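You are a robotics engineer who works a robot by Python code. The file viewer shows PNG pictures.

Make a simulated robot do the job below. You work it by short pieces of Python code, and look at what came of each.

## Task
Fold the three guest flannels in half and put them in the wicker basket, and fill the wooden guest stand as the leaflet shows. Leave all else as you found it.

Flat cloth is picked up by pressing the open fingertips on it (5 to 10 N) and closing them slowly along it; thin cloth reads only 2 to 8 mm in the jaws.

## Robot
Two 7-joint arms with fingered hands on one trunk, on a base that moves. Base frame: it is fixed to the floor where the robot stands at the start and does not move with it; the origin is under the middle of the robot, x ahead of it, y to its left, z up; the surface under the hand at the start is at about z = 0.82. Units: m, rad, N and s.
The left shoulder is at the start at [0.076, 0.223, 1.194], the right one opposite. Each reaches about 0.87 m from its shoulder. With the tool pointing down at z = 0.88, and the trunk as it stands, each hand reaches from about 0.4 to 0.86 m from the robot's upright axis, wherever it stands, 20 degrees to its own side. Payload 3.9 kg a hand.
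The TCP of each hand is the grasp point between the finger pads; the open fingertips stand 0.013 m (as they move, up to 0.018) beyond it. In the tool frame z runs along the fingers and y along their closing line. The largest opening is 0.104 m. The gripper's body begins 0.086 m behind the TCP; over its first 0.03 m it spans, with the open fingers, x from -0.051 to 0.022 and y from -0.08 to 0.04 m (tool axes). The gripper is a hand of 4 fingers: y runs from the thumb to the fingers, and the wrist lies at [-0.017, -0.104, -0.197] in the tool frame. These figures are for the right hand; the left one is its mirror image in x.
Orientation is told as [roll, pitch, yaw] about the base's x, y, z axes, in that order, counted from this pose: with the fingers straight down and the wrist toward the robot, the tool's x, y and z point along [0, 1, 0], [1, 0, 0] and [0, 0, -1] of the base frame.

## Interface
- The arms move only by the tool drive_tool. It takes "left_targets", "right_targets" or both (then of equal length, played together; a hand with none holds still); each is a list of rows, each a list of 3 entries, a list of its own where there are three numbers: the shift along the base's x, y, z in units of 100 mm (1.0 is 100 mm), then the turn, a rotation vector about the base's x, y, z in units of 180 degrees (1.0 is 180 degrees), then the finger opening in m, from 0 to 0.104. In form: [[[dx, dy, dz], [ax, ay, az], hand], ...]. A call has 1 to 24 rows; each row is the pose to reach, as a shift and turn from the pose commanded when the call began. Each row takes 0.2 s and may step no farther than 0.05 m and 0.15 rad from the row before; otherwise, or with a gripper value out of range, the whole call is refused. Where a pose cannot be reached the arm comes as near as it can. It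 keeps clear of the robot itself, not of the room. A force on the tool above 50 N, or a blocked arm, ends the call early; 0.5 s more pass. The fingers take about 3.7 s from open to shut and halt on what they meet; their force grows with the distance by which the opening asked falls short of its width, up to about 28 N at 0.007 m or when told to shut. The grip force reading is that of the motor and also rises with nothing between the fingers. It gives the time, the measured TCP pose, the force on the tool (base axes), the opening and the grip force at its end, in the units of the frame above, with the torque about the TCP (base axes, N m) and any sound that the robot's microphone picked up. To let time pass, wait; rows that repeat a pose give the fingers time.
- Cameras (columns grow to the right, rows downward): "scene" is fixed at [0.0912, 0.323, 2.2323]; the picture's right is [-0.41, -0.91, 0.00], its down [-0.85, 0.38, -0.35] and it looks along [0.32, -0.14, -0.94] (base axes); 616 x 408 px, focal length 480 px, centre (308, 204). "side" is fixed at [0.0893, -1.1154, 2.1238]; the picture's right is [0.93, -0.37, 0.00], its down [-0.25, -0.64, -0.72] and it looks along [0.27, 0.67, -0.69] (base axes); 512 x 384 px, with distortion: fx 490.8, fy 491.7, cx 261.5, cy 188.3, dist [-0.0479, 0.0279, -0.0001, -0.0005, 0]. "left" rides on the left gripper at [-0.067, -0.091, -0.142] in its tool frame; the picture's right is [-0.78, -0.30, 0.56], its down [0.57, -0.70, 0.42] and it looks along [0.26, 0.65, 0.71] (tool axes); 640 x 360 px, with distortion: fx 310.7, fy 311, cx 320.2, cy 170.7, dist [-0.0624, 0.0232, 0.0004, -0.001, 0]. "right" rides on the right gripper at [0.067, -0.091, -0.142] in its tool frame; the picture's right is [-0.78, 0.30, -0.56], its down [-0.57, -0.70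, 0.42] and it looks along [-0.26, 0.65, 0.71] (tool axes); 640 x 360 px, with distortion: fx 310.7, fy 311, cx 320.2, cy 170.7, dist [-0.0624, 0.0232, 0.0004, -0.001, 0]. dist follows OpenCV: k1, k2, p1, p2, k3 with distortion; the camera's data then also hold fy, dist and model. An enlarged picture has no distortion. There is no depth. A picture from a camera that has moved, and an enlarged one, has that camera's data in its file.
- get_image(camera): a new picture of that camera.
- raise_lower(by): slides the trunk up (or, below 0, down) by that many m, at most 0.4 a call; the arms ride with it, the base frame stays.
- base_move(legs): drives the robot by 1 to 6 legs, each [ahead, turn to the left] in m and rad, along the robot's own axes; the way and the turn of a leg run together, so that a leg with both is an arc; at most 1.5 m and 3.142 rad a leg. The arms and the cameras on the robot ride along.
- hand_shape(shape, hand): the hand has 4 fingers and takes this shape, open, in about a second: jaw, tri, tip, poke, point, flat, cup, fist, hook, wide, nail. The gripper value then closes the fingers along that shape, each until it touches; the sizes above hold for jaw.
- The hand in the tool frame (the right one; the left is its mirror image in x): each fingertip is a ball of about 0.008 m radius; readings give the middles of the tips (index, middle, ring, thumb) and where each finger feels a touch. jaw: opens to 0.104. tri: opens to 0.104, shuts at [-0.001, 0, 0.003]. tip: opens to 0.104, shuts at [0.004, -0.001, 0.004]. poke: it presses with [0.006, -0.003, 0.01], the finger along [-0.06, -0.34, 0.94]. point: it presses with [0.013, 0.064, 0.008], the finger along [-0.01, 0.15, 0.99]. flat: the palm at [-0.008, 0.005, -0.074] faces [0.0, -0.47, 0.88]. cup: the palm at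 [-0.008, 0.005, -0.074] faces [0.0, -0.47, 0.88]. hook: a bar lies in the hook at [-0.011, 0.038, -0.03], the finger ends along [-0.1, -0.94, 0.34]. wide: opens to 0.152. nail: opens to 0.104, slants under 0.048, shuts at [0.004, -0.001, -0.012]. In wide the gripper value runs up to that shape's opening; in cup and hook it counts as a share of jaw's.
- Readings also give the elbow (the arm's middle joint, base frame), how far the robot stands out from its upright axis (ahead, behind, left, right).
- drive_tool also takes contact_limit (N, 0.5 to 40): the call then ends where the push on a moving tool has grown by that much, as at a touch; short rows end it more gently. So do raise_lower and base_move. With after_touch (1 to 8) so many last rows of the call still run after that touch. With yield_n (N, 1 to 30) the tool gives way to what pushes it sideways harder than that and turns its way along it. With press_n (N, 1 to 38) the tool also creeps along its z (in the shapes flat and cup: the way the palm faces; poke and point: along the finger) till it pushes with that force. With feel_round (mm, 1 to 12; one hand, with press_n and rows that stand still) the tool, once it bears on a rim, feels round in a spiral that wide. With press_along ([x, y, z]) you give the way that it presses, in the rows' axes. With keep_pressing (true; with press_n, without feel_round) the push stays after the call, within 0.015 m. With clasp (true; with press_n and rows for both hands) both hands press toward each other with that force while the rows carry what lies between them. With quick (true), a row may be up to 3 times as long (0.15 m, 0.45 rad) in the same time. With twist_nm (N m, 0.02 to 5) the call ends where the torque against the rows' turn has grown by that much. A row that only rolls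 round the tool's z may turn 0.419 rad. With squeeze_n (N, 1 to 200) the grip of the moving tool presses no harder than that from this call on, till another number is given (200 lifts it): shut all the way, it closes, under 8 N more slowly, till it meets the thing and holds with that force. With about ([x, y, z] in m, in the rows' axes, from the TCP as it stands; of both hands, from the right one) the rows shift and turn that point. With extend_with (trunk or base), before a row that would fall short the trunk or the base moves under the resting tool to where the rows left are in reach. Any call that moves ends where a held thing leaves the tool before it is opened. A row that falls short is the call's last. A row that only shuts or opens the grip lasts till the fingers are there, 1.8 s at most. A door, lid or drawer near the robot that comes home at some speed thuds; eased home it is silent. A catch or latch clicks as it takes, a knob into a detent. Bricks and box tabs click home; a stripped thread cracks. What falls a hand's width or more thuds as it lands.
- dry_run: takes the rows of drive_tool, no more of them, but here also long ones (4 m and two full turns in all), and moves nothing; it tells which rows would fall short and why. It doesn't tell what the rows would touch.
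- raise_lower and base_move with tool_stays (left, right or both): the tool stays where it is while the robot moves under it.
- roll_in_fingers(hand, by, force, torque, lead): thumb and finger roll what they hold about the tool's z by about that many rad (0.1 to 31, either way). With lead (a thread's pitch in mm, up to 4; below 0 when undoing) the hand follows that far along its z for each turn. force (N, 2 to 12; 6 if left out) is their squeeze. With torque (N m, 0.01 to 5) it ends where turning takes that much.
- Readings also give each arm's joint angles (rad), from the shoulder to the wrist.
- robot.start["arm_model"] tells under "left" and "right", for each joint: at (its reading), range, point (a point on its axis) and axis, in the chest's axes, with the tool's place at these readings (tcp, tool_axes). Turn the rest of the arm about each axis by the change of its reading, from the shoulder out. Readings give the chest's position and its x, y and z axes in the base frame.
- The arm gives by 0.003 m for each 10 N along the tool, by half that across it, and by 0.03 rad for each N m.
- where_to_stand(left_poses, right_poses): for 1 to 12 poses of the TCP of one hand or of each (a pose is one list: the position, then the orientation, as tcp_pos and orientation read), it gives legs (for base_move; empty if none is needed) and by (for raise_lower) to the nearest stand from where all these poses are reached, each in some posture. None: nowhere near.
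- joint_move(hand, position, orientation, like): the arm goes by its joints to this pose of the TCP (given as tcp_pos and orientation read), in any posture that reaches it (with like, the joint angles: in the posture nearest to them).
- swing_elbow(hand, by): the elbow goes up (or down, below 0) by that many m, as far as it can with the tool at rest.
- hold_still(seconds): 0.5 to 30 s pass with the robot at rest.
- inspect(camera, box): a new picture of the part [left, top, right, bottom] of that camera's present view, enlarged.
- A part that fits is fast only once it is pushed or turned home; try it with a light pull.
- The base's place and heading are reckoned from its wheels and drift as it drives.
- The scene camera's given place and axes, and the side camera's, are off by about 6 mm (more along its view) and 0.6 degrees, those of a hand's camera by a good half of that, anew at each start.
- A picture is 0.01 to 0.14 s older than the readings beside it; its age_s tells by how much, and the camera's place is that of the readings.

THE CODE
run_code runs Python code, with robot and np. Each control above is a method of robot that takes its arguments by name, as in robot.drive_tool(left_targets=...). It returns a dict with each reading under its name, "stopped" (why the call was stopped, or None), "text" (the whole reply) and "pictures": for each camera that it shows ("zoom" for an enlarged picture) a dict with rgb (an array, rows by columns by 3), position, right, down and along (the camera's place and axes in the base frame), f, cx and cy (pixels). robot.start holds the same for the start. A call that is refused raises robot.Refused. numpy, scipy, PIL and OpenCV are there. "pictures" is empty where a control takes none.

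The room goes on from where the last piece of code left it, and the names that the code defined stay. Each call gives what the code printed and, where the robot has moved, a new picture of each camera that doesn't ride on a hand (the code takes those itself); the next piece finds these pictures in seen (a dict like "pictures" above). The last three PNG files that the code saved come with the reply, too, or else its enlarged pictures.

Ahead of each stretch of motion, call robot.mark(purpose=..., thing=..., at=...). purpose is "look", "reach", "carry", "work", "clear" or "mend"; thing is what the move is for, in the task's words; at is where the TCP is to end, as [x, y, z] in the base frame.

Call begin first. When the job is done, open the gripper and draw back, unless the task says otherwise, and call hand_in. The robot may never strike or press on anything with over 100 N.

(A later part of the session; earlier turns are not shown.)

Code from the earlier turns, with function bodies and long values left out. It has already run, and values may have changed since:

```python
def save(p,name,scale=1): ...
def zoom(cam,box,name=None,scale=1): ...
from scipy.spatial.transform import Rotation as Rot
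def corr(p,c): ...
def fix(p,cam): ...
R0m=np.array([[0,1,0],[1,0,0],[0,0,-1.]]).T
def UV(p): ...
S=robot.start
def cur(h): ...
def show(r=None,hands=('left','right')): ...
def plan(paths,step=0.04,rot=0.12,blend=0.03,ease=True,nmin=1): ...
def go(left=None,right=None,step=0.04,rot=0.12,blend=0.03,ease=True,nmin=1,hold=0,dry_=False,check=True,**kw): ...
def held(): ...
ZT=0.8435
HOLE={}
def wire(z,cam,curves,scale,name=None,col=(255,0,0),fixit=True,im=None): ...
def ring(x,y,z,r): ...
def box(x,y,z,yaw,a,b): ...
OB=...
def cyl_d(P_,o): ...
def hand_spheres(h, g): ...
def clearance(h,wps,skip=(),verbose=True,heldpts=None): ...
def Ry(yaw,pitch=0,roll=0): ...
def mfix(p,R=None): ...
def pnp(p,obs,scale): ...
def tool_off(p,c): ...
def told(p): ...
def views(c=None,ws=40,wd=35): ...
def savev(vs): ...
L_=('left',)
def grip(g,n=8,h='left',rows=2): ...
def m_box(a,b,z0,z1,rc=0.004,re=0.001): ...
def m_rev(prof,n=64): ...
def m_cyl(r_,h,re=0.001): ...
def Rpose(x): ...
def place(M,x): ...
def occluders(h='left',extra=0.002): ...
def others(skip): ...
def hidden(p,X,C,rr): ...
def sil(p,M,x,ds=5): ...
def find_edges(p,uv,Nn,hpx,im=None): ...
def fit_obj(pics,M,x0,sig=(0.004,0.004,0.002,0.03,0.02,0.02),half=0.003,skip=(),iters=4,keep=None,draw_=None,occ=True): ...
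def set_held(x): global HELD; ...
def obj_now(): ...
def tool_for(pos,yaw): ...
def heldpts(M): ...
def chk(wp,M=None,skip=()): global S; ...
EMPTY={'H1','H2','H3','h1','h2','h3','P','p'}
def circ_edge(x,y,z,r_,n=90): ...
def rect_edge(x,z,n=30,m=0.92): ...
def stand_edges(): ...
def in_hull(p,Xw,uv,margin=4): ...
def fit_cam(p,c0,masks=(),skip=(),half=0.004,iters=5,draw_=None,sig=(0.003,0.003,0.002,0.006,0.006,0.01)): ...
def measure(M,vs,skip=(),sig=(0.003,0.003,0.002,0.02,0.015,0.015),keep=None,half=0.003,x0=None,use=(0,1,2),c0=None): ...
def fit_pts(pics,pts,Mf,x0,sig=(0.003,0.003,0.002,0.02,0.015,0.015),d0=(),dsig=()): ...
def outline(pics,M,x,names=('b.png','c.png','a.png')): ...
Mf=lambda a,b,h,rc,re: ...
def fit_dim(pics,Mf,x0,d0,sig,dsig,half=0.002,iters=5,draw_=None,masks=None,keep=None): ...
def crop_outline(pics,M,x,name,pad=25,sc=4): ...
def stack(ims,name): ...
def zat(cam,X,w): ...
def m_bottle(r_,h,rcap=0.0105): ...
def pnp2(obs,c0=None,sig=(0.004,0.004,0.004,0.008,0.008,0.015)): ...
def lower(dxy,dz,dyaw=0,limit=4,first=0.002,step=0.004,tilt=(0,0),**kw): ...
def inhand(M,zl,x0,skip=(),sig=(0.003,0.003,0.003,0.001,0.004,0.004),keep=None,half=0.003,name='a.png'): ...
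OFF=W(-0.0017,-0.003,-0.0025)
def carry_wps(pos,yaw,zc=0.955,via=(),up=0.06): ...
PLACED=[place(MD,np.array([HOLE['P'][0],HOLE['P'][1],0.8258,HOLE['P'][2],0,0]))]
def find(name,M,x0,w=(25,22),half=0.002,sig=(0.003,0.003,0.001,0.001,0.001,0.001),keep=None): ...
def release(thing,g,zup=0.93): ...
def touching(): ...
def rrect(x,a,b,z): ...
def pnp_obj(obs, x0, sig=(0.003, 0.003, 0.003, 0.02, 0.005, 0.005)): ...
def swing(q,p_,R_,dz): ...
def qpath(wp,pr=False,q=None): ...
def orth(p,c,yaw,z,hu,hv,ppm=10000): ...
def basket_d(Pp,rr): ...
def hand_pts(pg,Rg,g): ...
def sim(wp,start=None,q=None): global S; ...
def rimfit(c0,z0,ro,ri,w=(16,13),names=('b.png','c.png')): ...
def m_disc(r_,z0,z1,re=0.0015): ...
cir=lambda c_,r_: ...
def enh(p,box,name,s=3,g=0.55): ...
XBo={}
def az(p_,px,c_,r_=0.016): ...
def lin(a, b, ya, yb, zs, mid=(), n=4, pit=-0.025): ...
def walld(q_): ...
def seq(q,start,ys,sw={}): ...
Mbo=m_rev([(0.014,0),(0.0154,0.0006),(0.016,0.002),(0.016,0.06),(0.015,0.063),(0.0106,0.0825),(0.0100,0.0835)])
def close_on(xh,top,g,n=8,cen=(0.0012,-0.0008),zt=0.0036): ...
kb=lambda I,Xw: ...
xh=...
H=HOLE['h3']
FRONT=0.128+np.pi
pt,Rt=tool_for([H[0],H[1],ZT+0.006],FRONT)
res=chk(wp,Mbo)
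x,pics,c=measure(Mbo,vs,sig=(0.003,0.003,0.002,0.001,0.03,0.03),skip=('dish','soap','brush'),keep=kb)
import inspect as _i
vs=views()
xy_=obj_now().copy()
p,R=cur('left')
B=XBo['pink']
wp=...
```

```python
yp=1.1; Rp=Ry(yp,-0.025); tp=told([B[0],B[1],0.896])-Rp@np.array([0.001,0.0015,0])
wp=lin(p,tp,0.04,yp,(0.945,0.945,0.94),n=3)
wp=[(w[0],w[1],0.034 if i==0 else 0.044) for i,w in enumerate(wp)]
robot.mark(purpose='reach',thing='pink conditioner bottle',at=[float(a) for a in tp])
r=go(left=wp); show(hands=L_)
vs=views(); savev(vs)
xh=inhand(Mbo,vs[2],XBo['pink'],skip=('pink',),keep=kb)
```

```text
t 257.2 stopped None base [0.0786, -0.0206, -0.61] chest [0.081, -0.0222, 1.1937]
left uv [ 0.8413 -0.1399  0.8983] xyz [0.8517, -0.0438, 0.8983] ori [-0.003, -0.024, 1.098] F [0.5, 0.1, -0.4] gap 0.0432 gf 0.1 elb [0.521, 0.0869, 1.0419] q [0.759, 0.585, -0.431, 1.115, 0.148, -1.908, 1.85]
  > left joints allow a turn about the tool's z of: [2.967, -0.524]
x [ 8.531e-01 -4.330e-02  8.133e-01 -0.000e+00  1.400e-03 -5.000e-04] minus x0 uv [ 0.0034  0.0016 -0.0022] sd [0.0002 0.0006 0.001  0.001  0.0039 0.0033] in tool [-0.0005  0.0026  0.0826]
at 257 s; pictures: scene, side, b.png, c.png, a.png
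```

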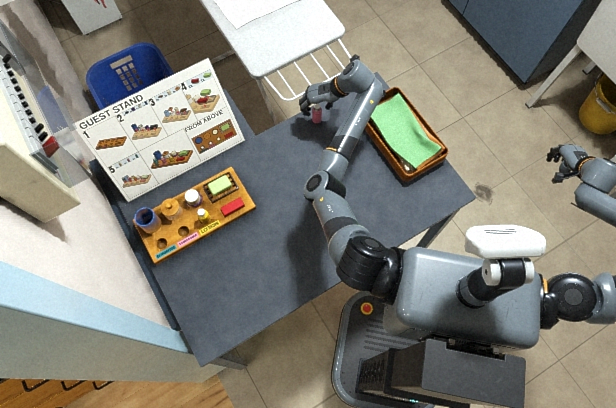

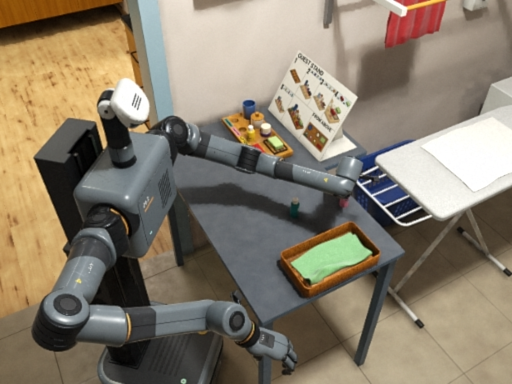

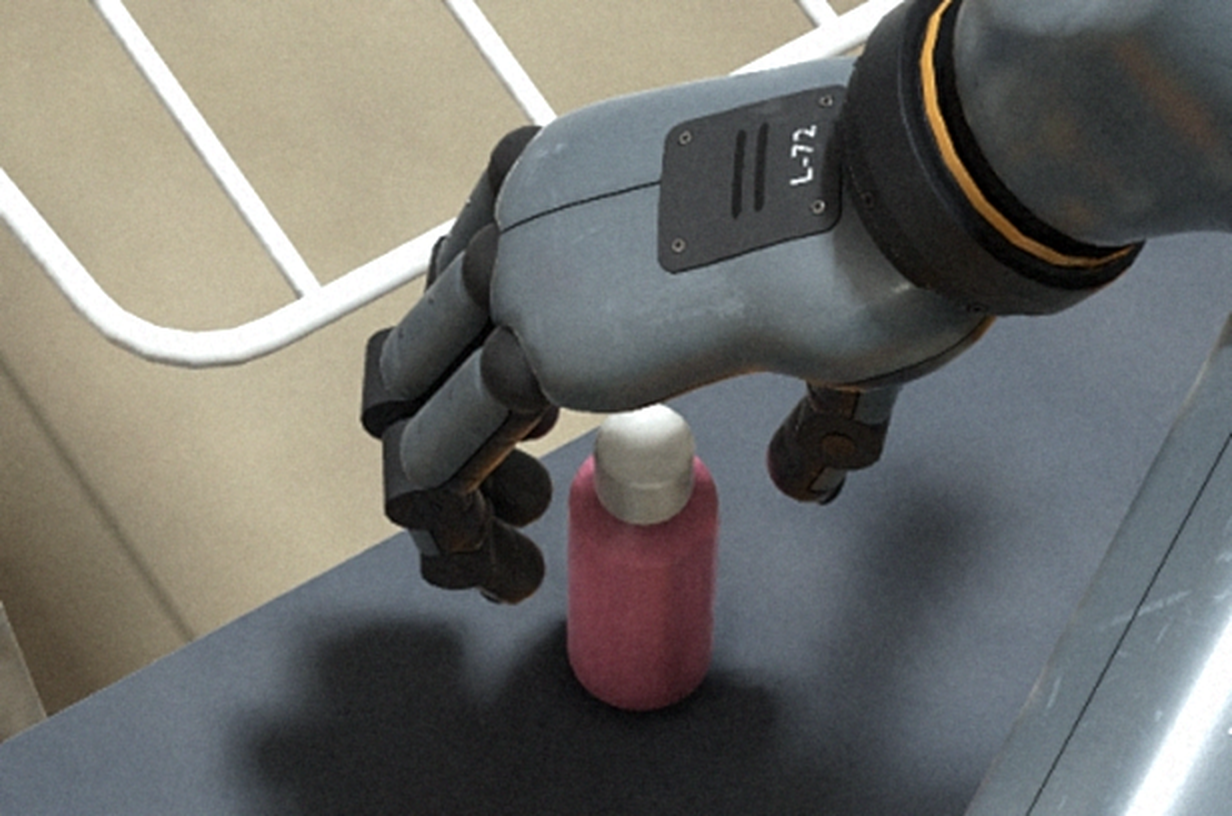

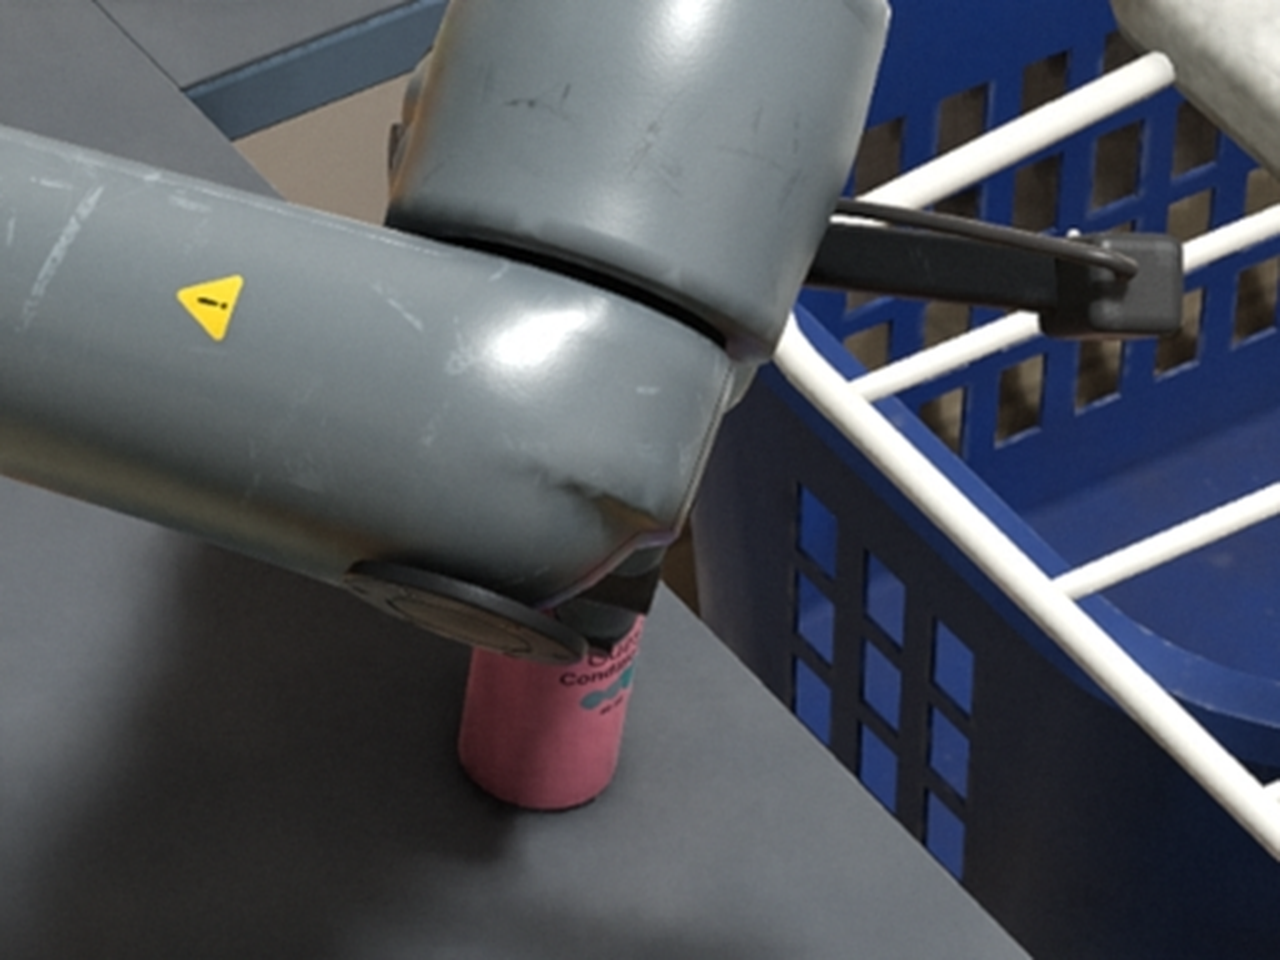

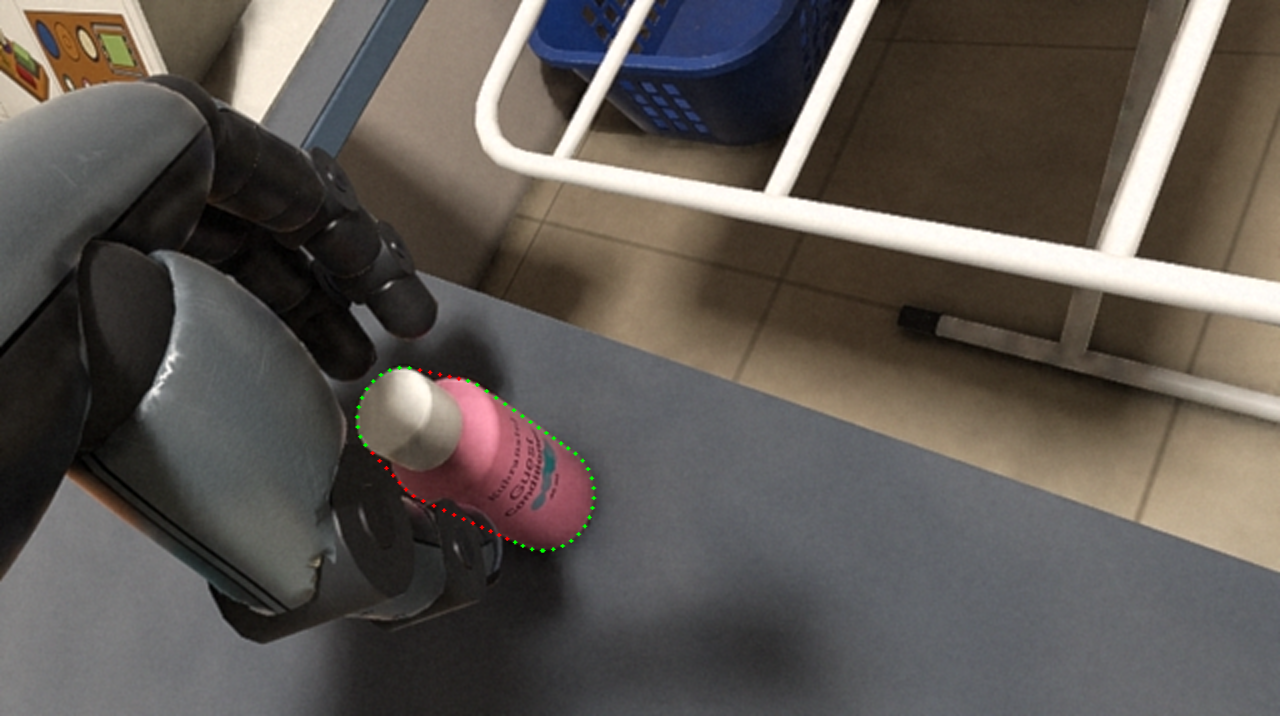

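```python
r=close_on(xh,0.0768,0.004,cen=(0.001,0.0015)); show(hands=L_)
vs=views(); savev(vs)
xf,sd=fit_obj([fix(vs[0],'scene'),fix(vs[1],'side')],Mbo,XBo['pink'],sig=(0.003,0.003,0.001,0.001,0.03,0.03),skip=('pink',),keep=kb,draw_=['b.png','c.png']); print(xf.round(4),sd.round(4))
x1=xh.copy(); x1[4:]=xf[4:]
xh2=inhand(Mbo,vs[2],x1,skip=('pink',),keep=kb,sig=(0.003,0.003,0.002,0.001,0.015,0.015))
```

```text
cap in tool [-0.0008  0.0043  0.0058] shift [ 0.0029  0.0017 -0.0021]
t 259.6 stopped None base [0.0786, -0.0206, -0.61] chest [0.081, -0.022, 1.1937]
left uv [ 0.8443 -0.1385  0.8965] xyz [0.8545, -0.042, 0.8965] ori [-0.003, -0.024, 1.098] F [0.4, 0.0, 0.1] gap 0.0143 gf 5.7 elb [0.521, 0.0873, 1.043] q [0.761, 0.585, -0.433, 1.101, 0.15, -1.895, 1.848]
  > left_touch: [[-0.0022, 0.0079, 0.0031], [0.0088, 0.0085, 0.0039], -, [0.0005, -0.01, 0.0027]]
  > left joints allow a turn about the tool's z of: [2.967, -0.524]
[ 0.85   -0.0462  0.8155 -0.     -0.0142  0.0112] [0.0003 0.0002 0.0003 0.001  0.009  0.0111]
x [ 0.853  -0.0444  0.8133 -0.     -0.0092  0.0053] minus x0 uv [-0.0003 -0.0011 -0.    ] sd [0.0002 0.0006 0.0013 0.001  0.0102 0.0072] in tool [ 0.0007 -0.0013  0.0807]
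at 260 s; pictures: scene, side, b.png, c.png, a.png
```

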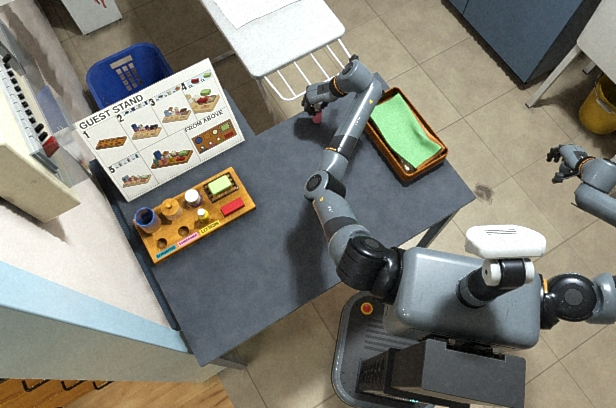

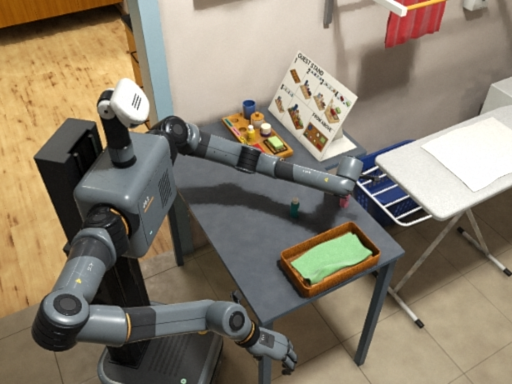

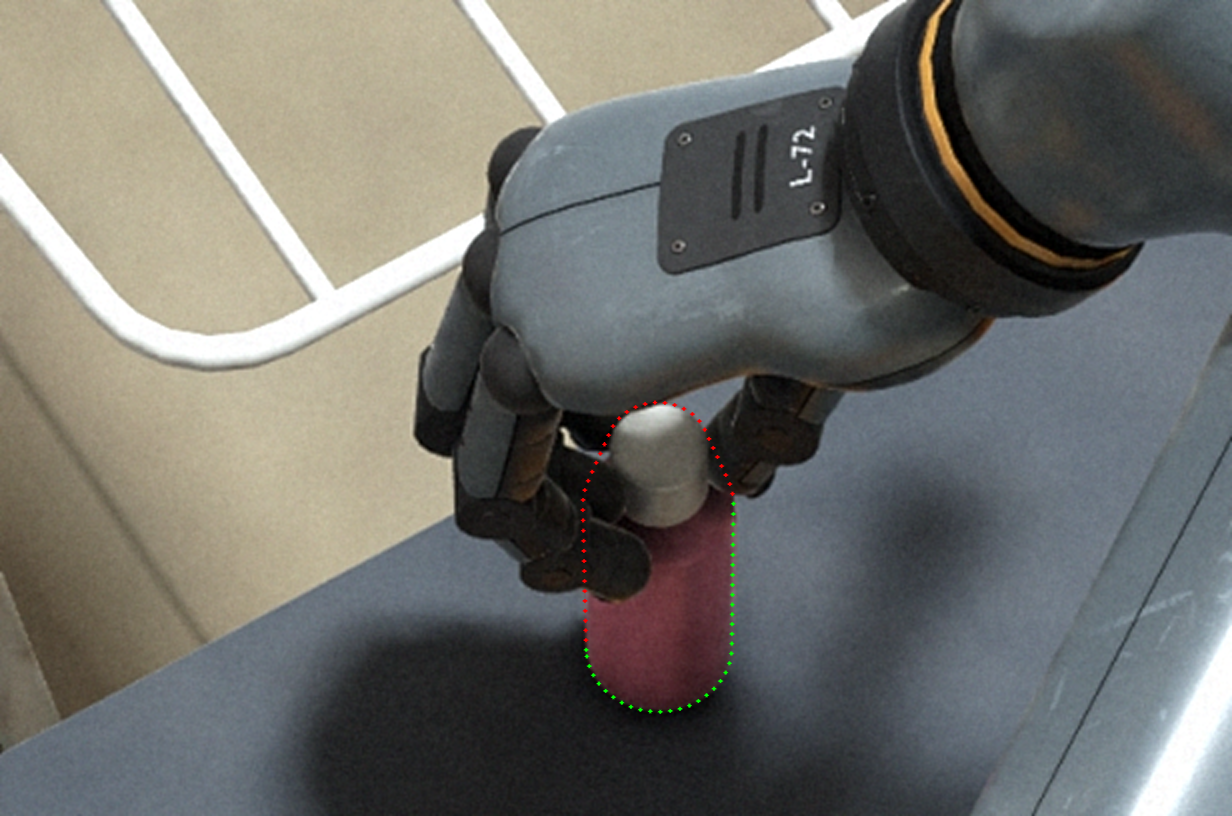

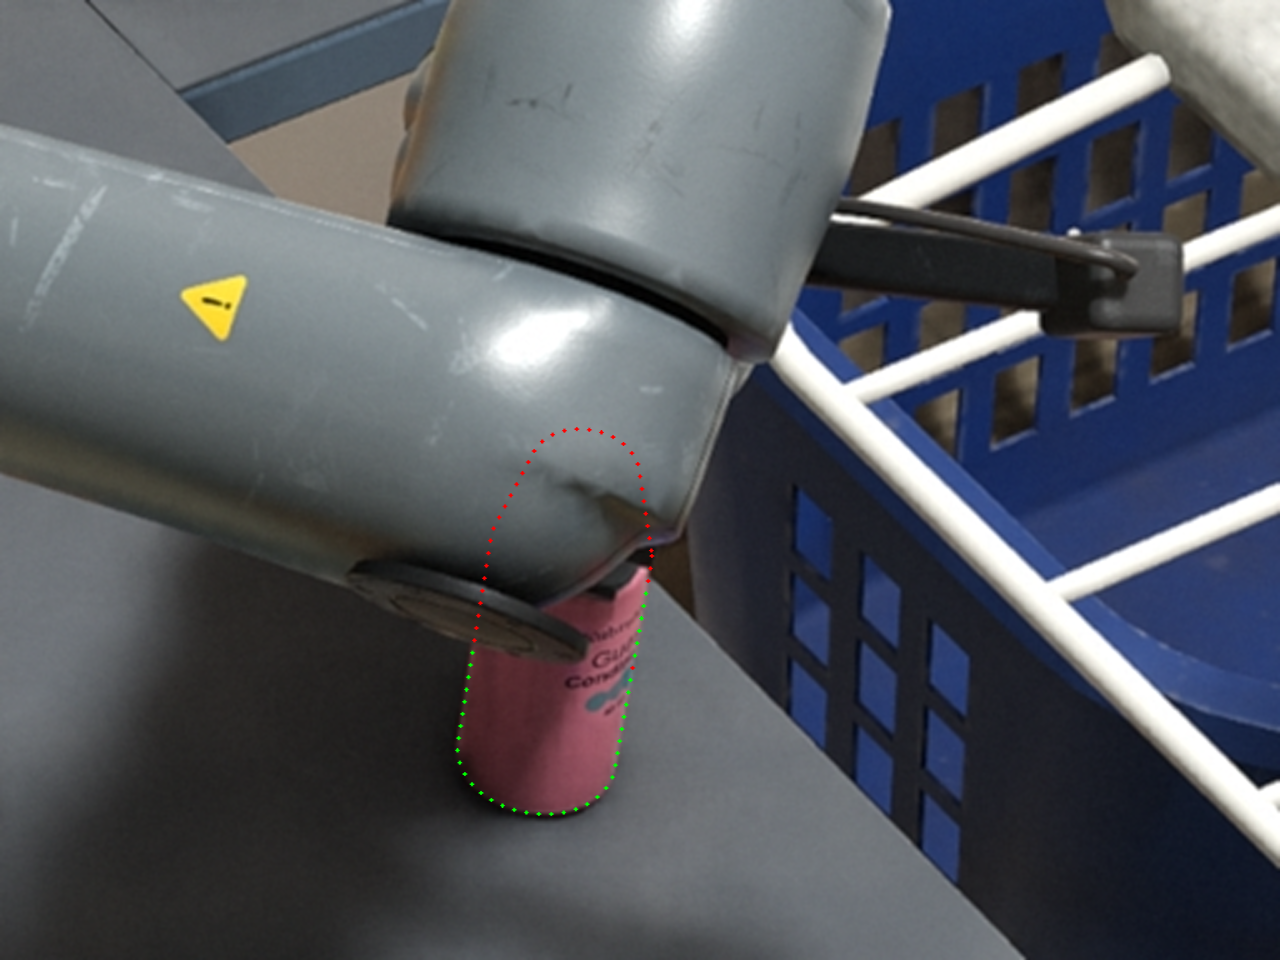

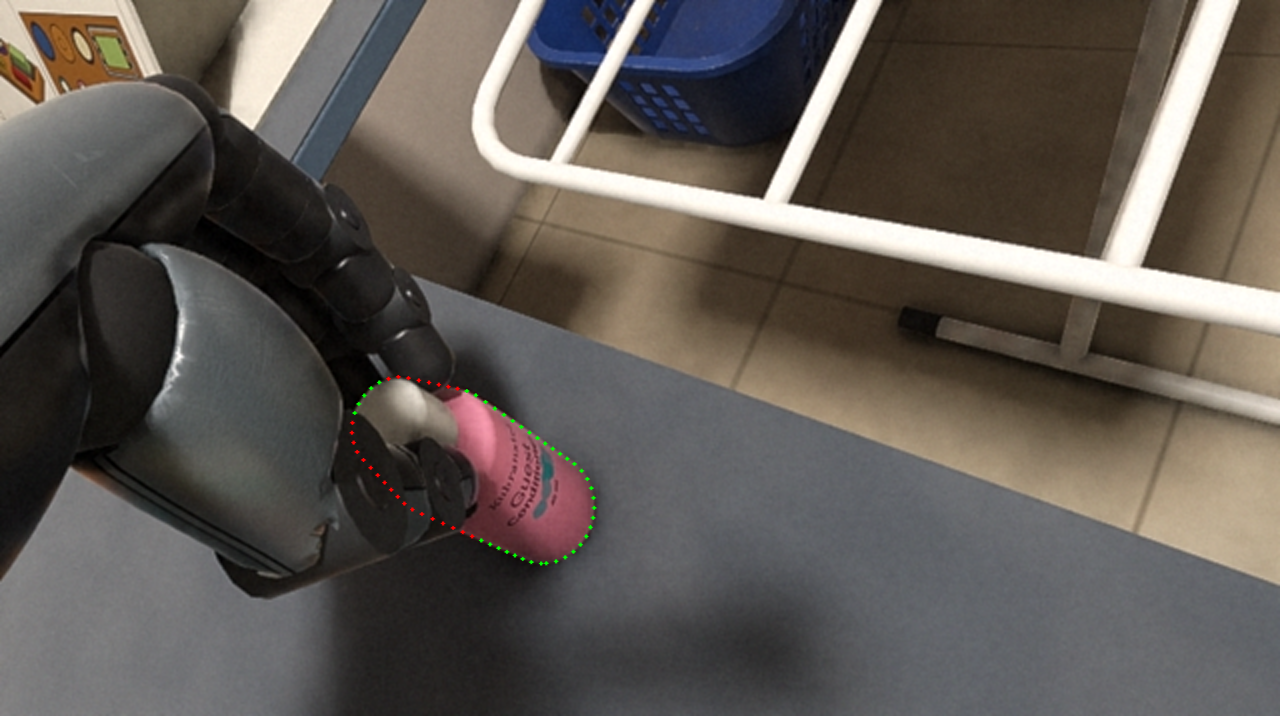

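```python
ql=corr(mfix(vs[2]),np.r_[OFF,0,0,0])
print([az(ql,px,xh2[:2]) for px in [(522,474),(556,492),(509,524),(536,442)]])
la=np.radians(az(ql,(556,492),xh2[:2])[0])
xh2[3]=la; set_held(xh2); OB.pop('pink',None)
H=HOLE['h2']; p,R=cur('left')
for yw in (-0.5,-0.55,-0.6,-0.7):
    yo=la+(yw-yp)
    tq,Rq=tool_for([H[0],H[1],ZT+0.006],yo)
    wp=lin(p,tq,yp,yw,(0.95,1.005,1.0),n=4,mid=[(0.70,0.25)])
    wp[-1]=(tq,Rq); wp[-2]=(wp[-2][0],Rq)
    q,el,mg,ez,em,tr=sim(wp); print(yw,round(np.degrees(yo-FRONT),1),q.round(2),el.round(3),round(mg,3),round(ez,3),round(em,4),round(tr,2),walld(q)); _=chk(wp,Mbo)
```

```text
[(np.float64(294.0), np.float64(0.8603)), (np.float64(295.7), np.float64(0.8406)), (np.float64(248.4), np.float64(0.8531)), (np.float64(339.3), np.float64(0.8477))]
-0.5 16.7 [-0.75  0.83  1.14  1.53  1.55 -1.35 -0.78] [0.255 0.39  1.076] 0.0 1.106 0.0001 12.15 [np.float64(0.21), np.float64(0.071), np.float64(0.092)]
left {'hand-grey': 0.023, 'arm-wall': 0.009, 'held-grey': 0.029, 'held-yellow': 0.012, 'ikerr': 0.0} elbow [0.253 0.388 1.072] q [-0.74  0.82  1.14  1.55  1.53 -1.35 -0.77]
-0.55 13.8 [-0.73  0.85  1.14  1.5   1.57 -1.38 -0.83] [0.261 0.391 1.077] 0.0 1.102 0.0001 12.22 [np.float64(0.21), np.float64(0.067), np.float64(0.089)]
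left {'hand-grey': 0.021, 'arm-wall': 0.005, 'held-grey': 0.029, 'held-yellow': 0.012, 'ikerr': 0.0} elbow [0.259 0.389 1.073] q [-0.73  0.83  1.14  1.52  1.55 -1.39 -0.83]
-0.6 11.0 [-0.72  0.86  1.14  1.47  1.58 -1.42 -0.89] [0.267 0.391 1.078] 0.0 1.098 0.0001 12.27 [np.float64(0.211), np.float64(0.064), np.float64(0.086)]
left {'hand-grey': 0.02, 'arm-wall': 0.002, 'held-grey': 0.029, 'held-yellow': 0.012, 'ikerr': 0.0} elbow [0.265 0.389 1.074] q [-0.71  0.85  1.14  1.49  1.57 -1.42 -0.88]
-0.7 5.2 [-0.68  0.9   1.14  1.4   1.61 -1.49 -0.99] [0.28  0.391 1.08 ] 0.0 1.098 0.0001 12.42 [np.float64(0.212), np.float64(0.057), np.float64(0.082)]
left {'hand-grey': 0.018, 'arm-wall': -0.005, 'held-grey': 0.029, 'held-yellow': 0.011, 'ikerr': 0.0} elbow [0.277 0.39  1.076] q [-0.68  0.88  1.14  1.42  1.6  -1.49 -0.99]
at 260 s; pictures: none, as the robot has not moved
```

```python
z1=zoom('scene',[108,135,205,200]); save(z1,'a.png',2)
z2=zoom('scene',[170,110,250,163]); save(z2,'b.png',2)
z3=zoom('side',[265,45,365,165]); save(z3,'c.png',2.5)
```

```text
at 260 s; pictures: a.png, b.png, c.png
```

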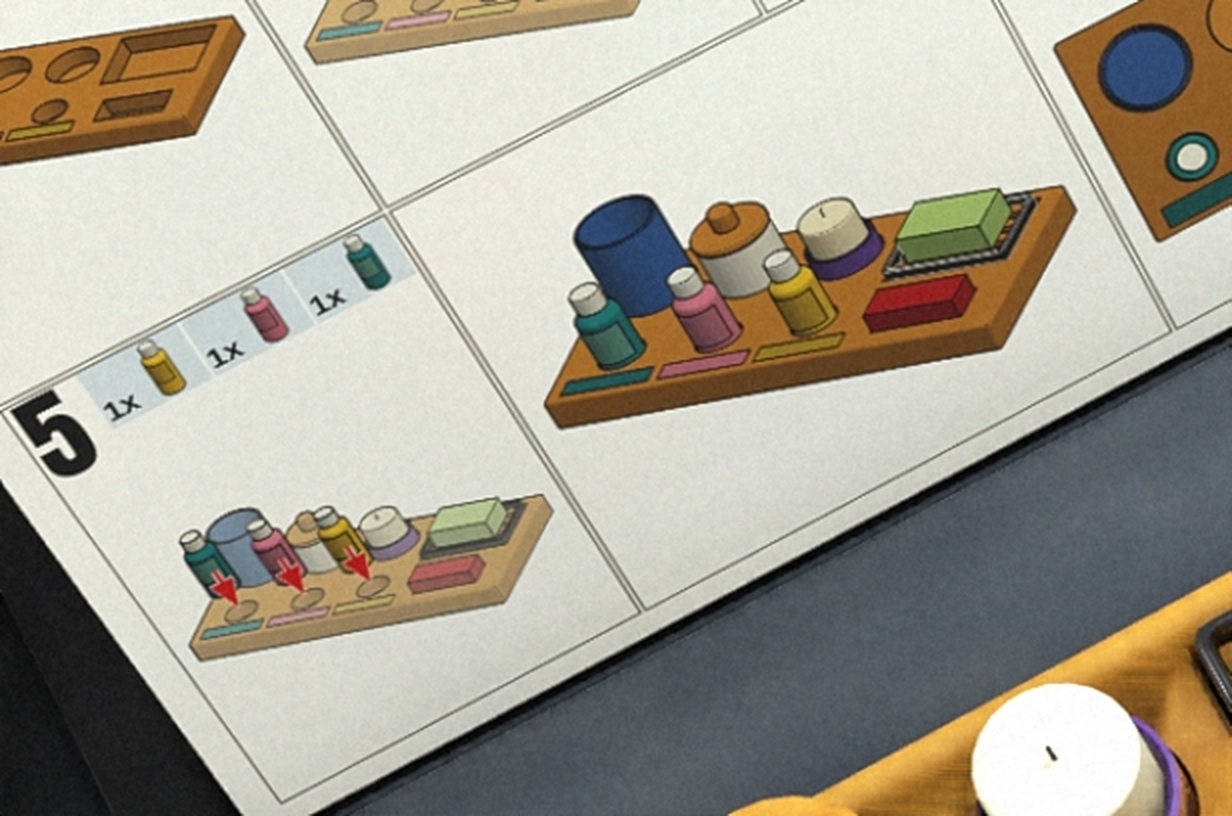

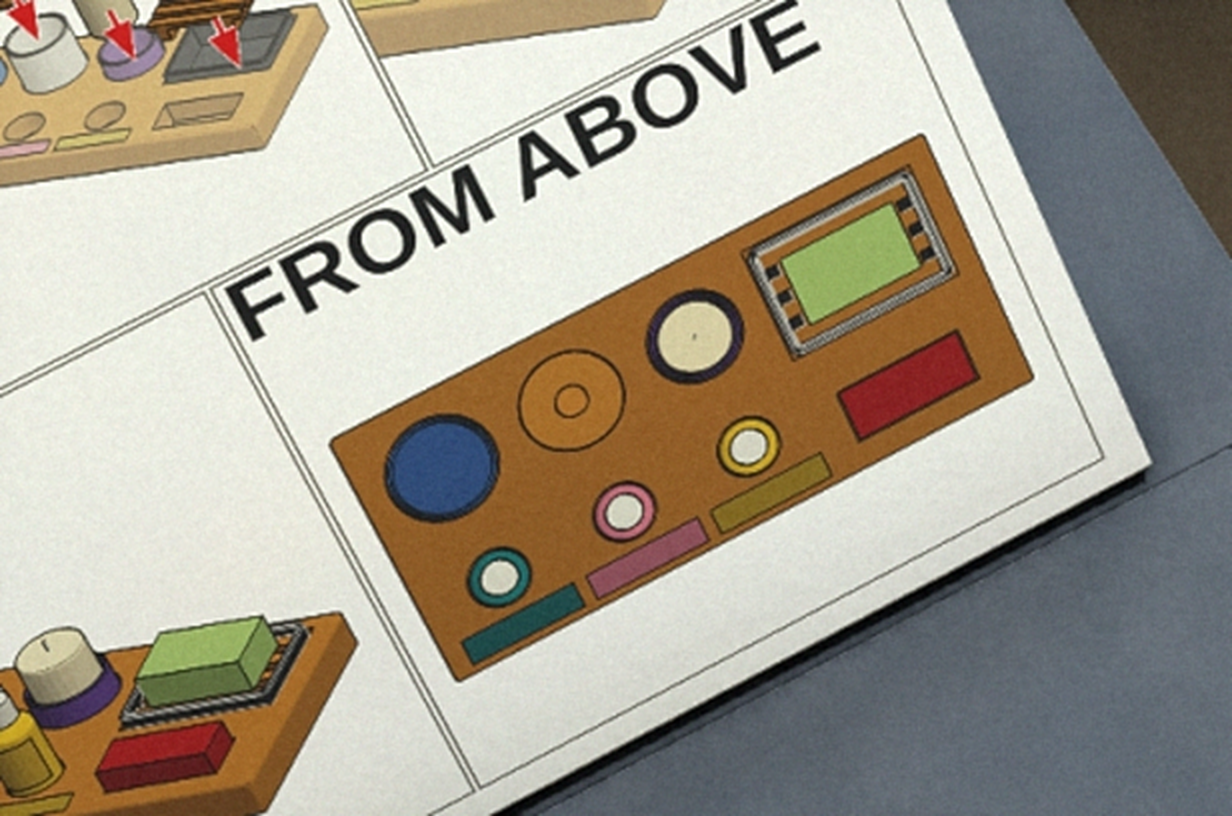

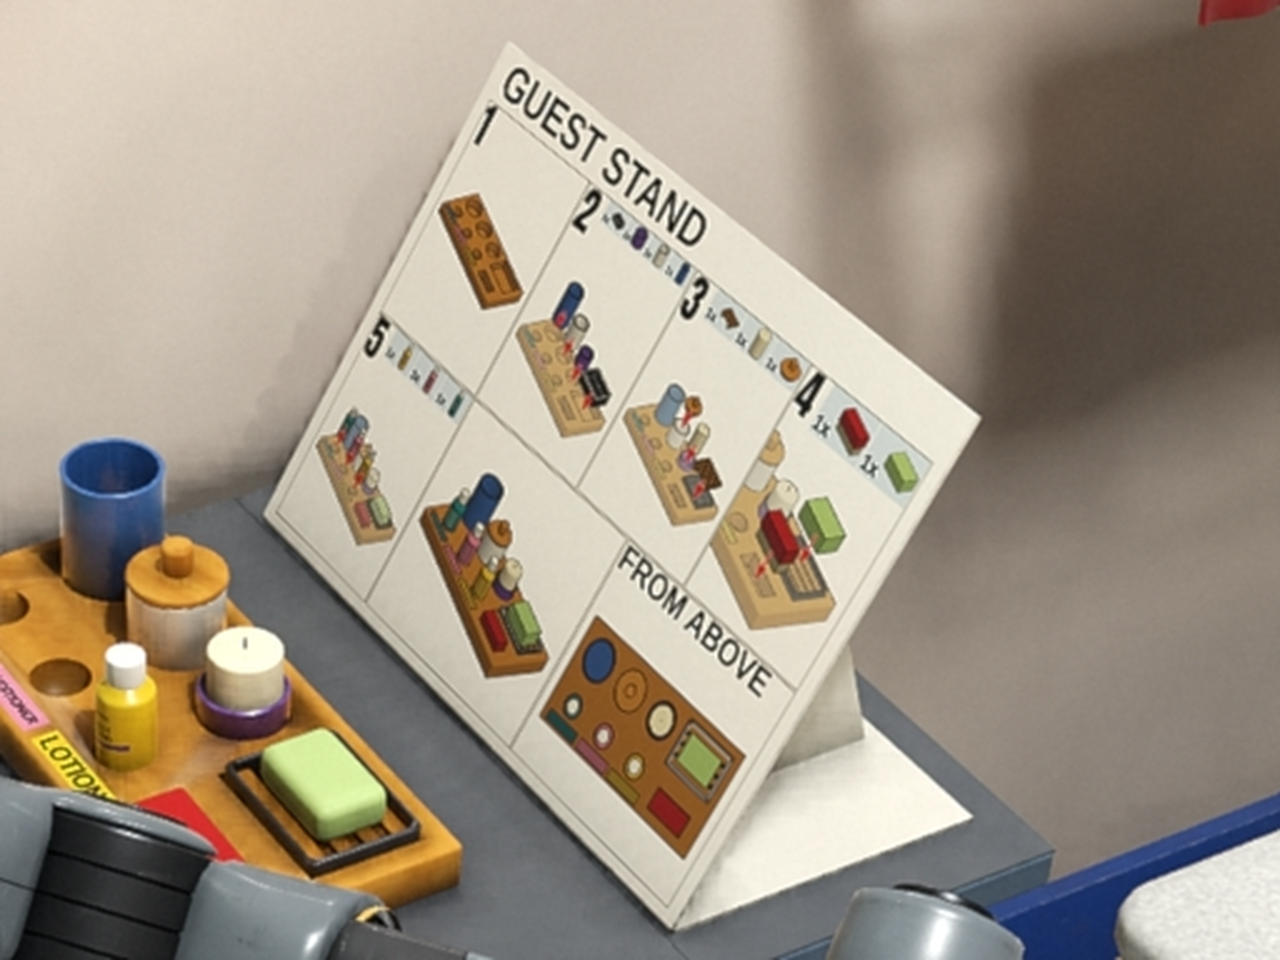

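```python
yw=-0.52; yo=la+(yw-yp)
tq,Rq=tool_for([H[0],H[1],ZT+0.006],yo)
wp=lin(p,tq,yp,yw,(0.95,1.012,1.005),n=4,mid=[(0.70,0.25)])
wp[-1]=(tq,Rq); wp[-2]=(wp[-2][0],Rq); wp[1]=(wp[1][0]-[0,0,0.03],wp[1][1])
res=chk(wp,Mbo); d=go(left=wp,dry_=True)
if min(v for k,v in res.items() if k.startswith('held'))>0.011 and 'every row is in reach' in d['text']:
    robot.mark(purpose='carry',thing='pink conditioner bottle',at=[float(tq[0]),float(tq[1]),float(tq[2]-0.026)])
    r=go(left=wp); show(hands=L_)
    vs=views(); savev(vs)
```

```text
left {'hand-grey': 0.022, 'arm-wall': 0.008, 'held-grey': 0.029, 'held-yellow': 0.017, 'ikerr': 0.0} elbow [0.26  0.383 1.062] q [-0.69  0.8   1.16  1.54  1.5  -1.41 -0.8 ]
N 20 every row is in reach 
t 264.2 stopped None base [0.0786, -0.0206, -0.61] chest [0.081, -0.0218, 1.194]
left uv [0.6986 0.4196 0.9322] xyz [0.6466, 0.496, 0.9322] ori [-0.004, -0.033, -0.52] F [0.2, 0.3, -0.9] gap 0.0119 gf 6.0 elb [0.268, 0.38, 1.0561] q [-0.646, 0.799, 1.18, 1.522, 1.457, -1.449, -0.805]
  > left_touch: [[-0.0028, 0.0079, 0.0047], [0.0089, 0.0094, 0.0033], -, [0.0006, -0.0097, 0.0028]]
  > left joints allow a turn about the tool's z of: [1.396, -3.491]
at 264 s; pictures: scene, side, a.png, b.png, c.png
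```

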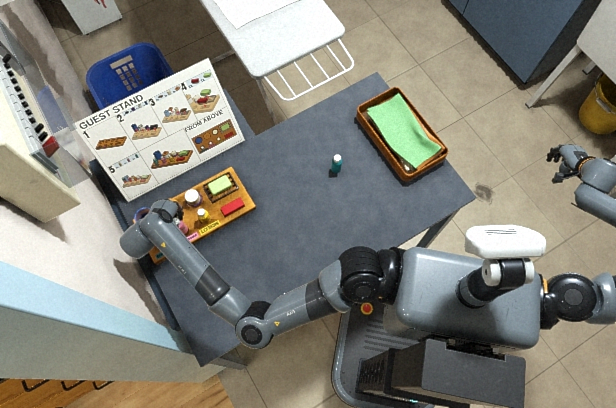

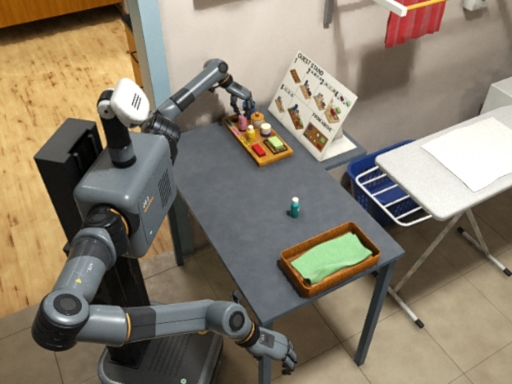

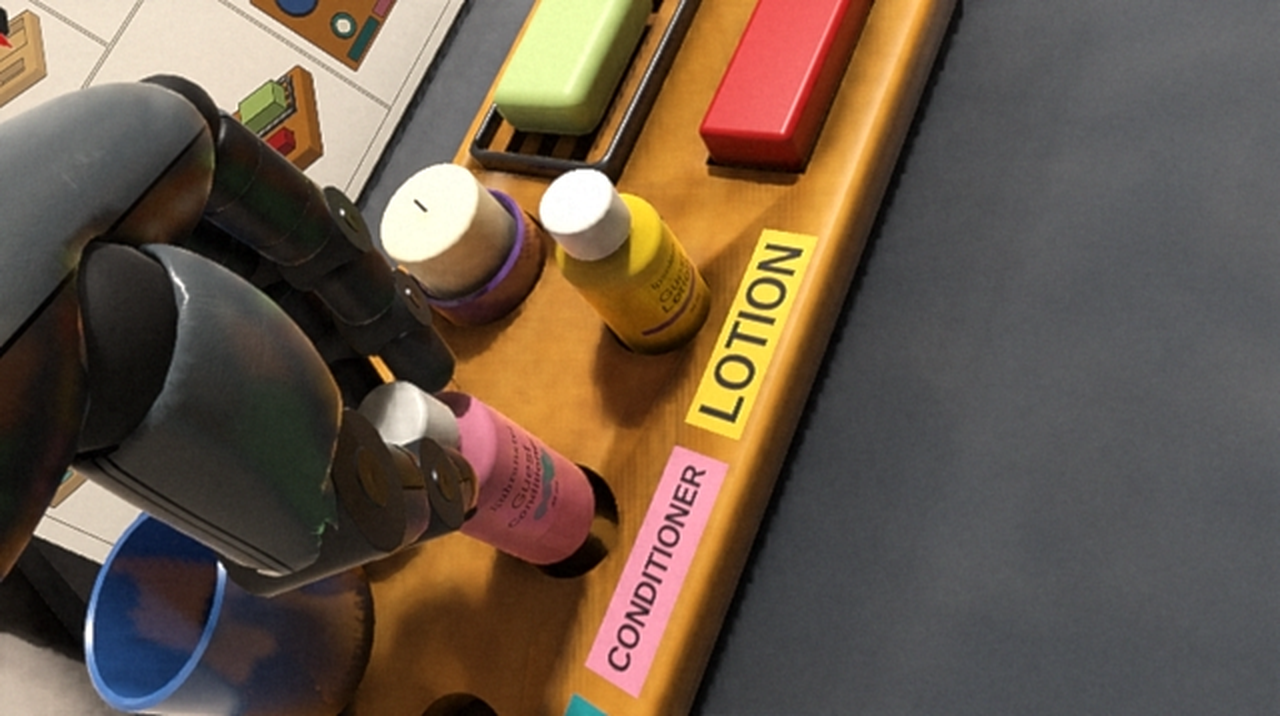

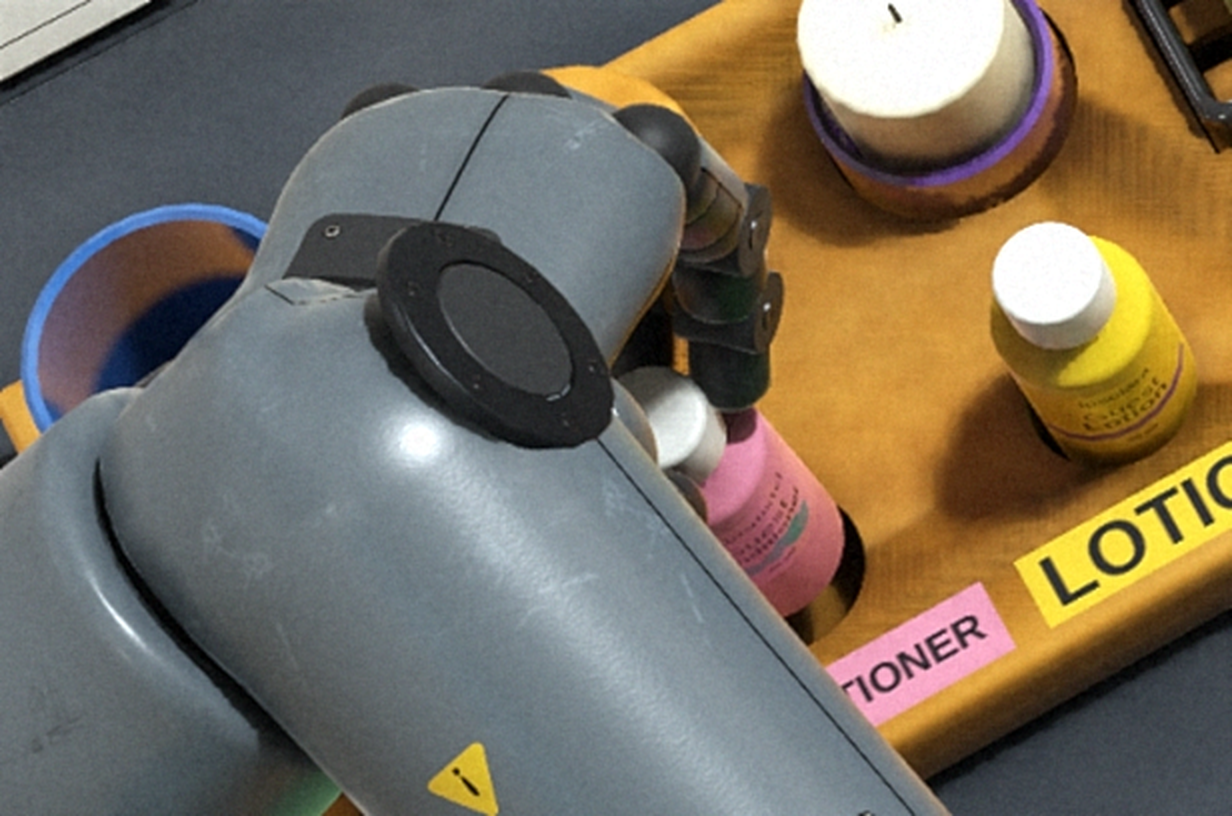

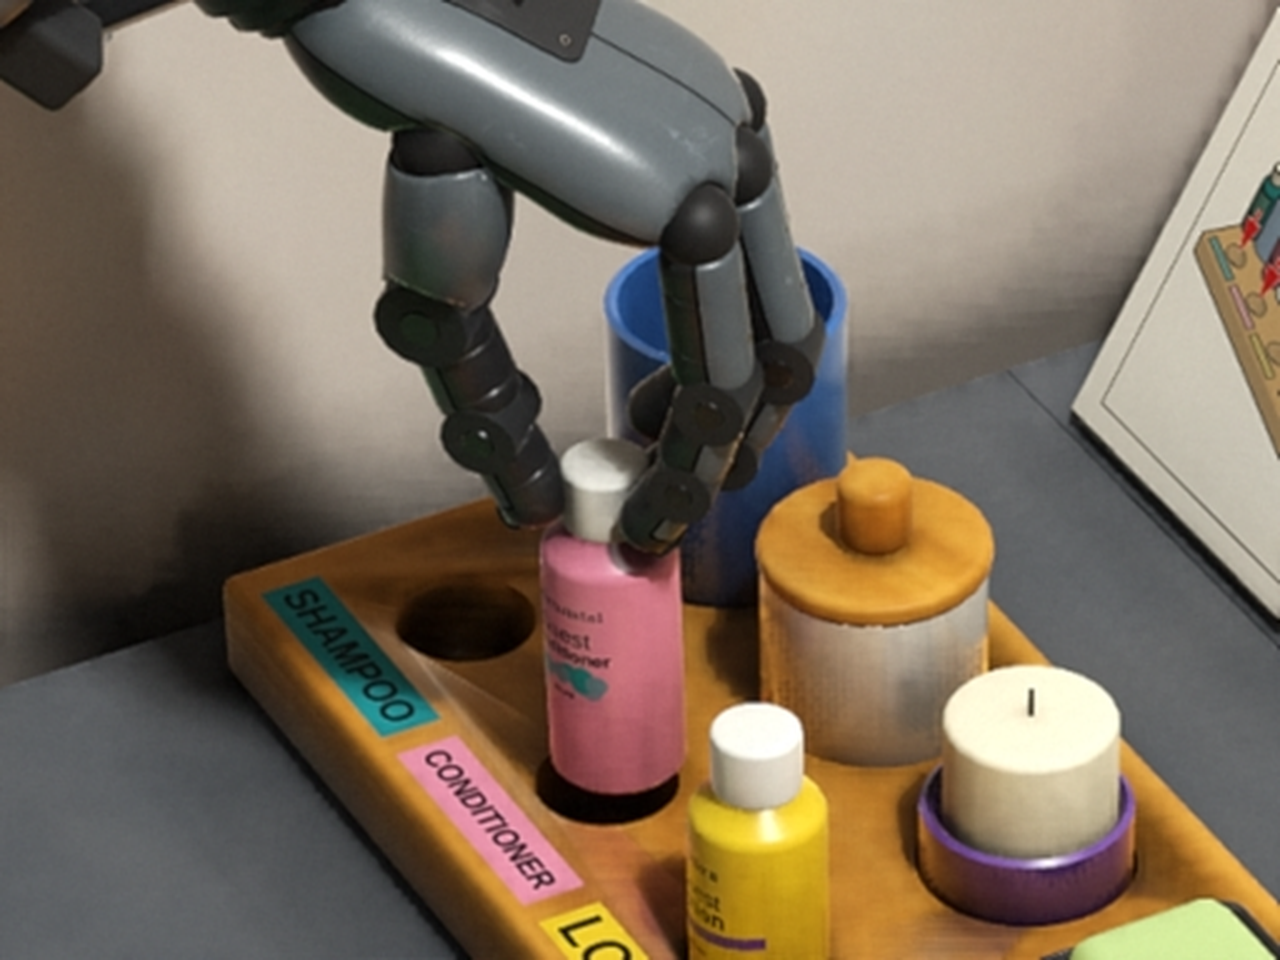

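```python
x,pics,c=measure(Mbo,vs,sig=(0.003,0.003,0.002,0.001,0.03,0.03),skip=('dish','soap','brush','grey','blue'),keep=kb)
print('to hole uv',UV(np.r_[H[:2]-x[:2],0]), walld(np.array(S['left_joint angles'])))
```

```text
cam [ 1.1 -3.6 -2.6] [-0.1  -0.1   0.26] (48, 0.12) tool off [ 0.0009 -0.0034 -0.0025]
obj [ 0.6502  0.4921  0.8498 -2.7403 -0.0049 -0.0109] minus expected uv [ 0.0035 -0.0009  0.0009] [ 0.     -0.0053 -0.0125] sd [0.0002 0.0002 0.0003 0.001  0.0061 0.0048]
to hole uv [-0.003   0.0002  0.    ] [np.float64(0.222), np.float64(0.069), np.float64(0.089)]
at 264 s; pictures: b.png, c.png, a.png
```

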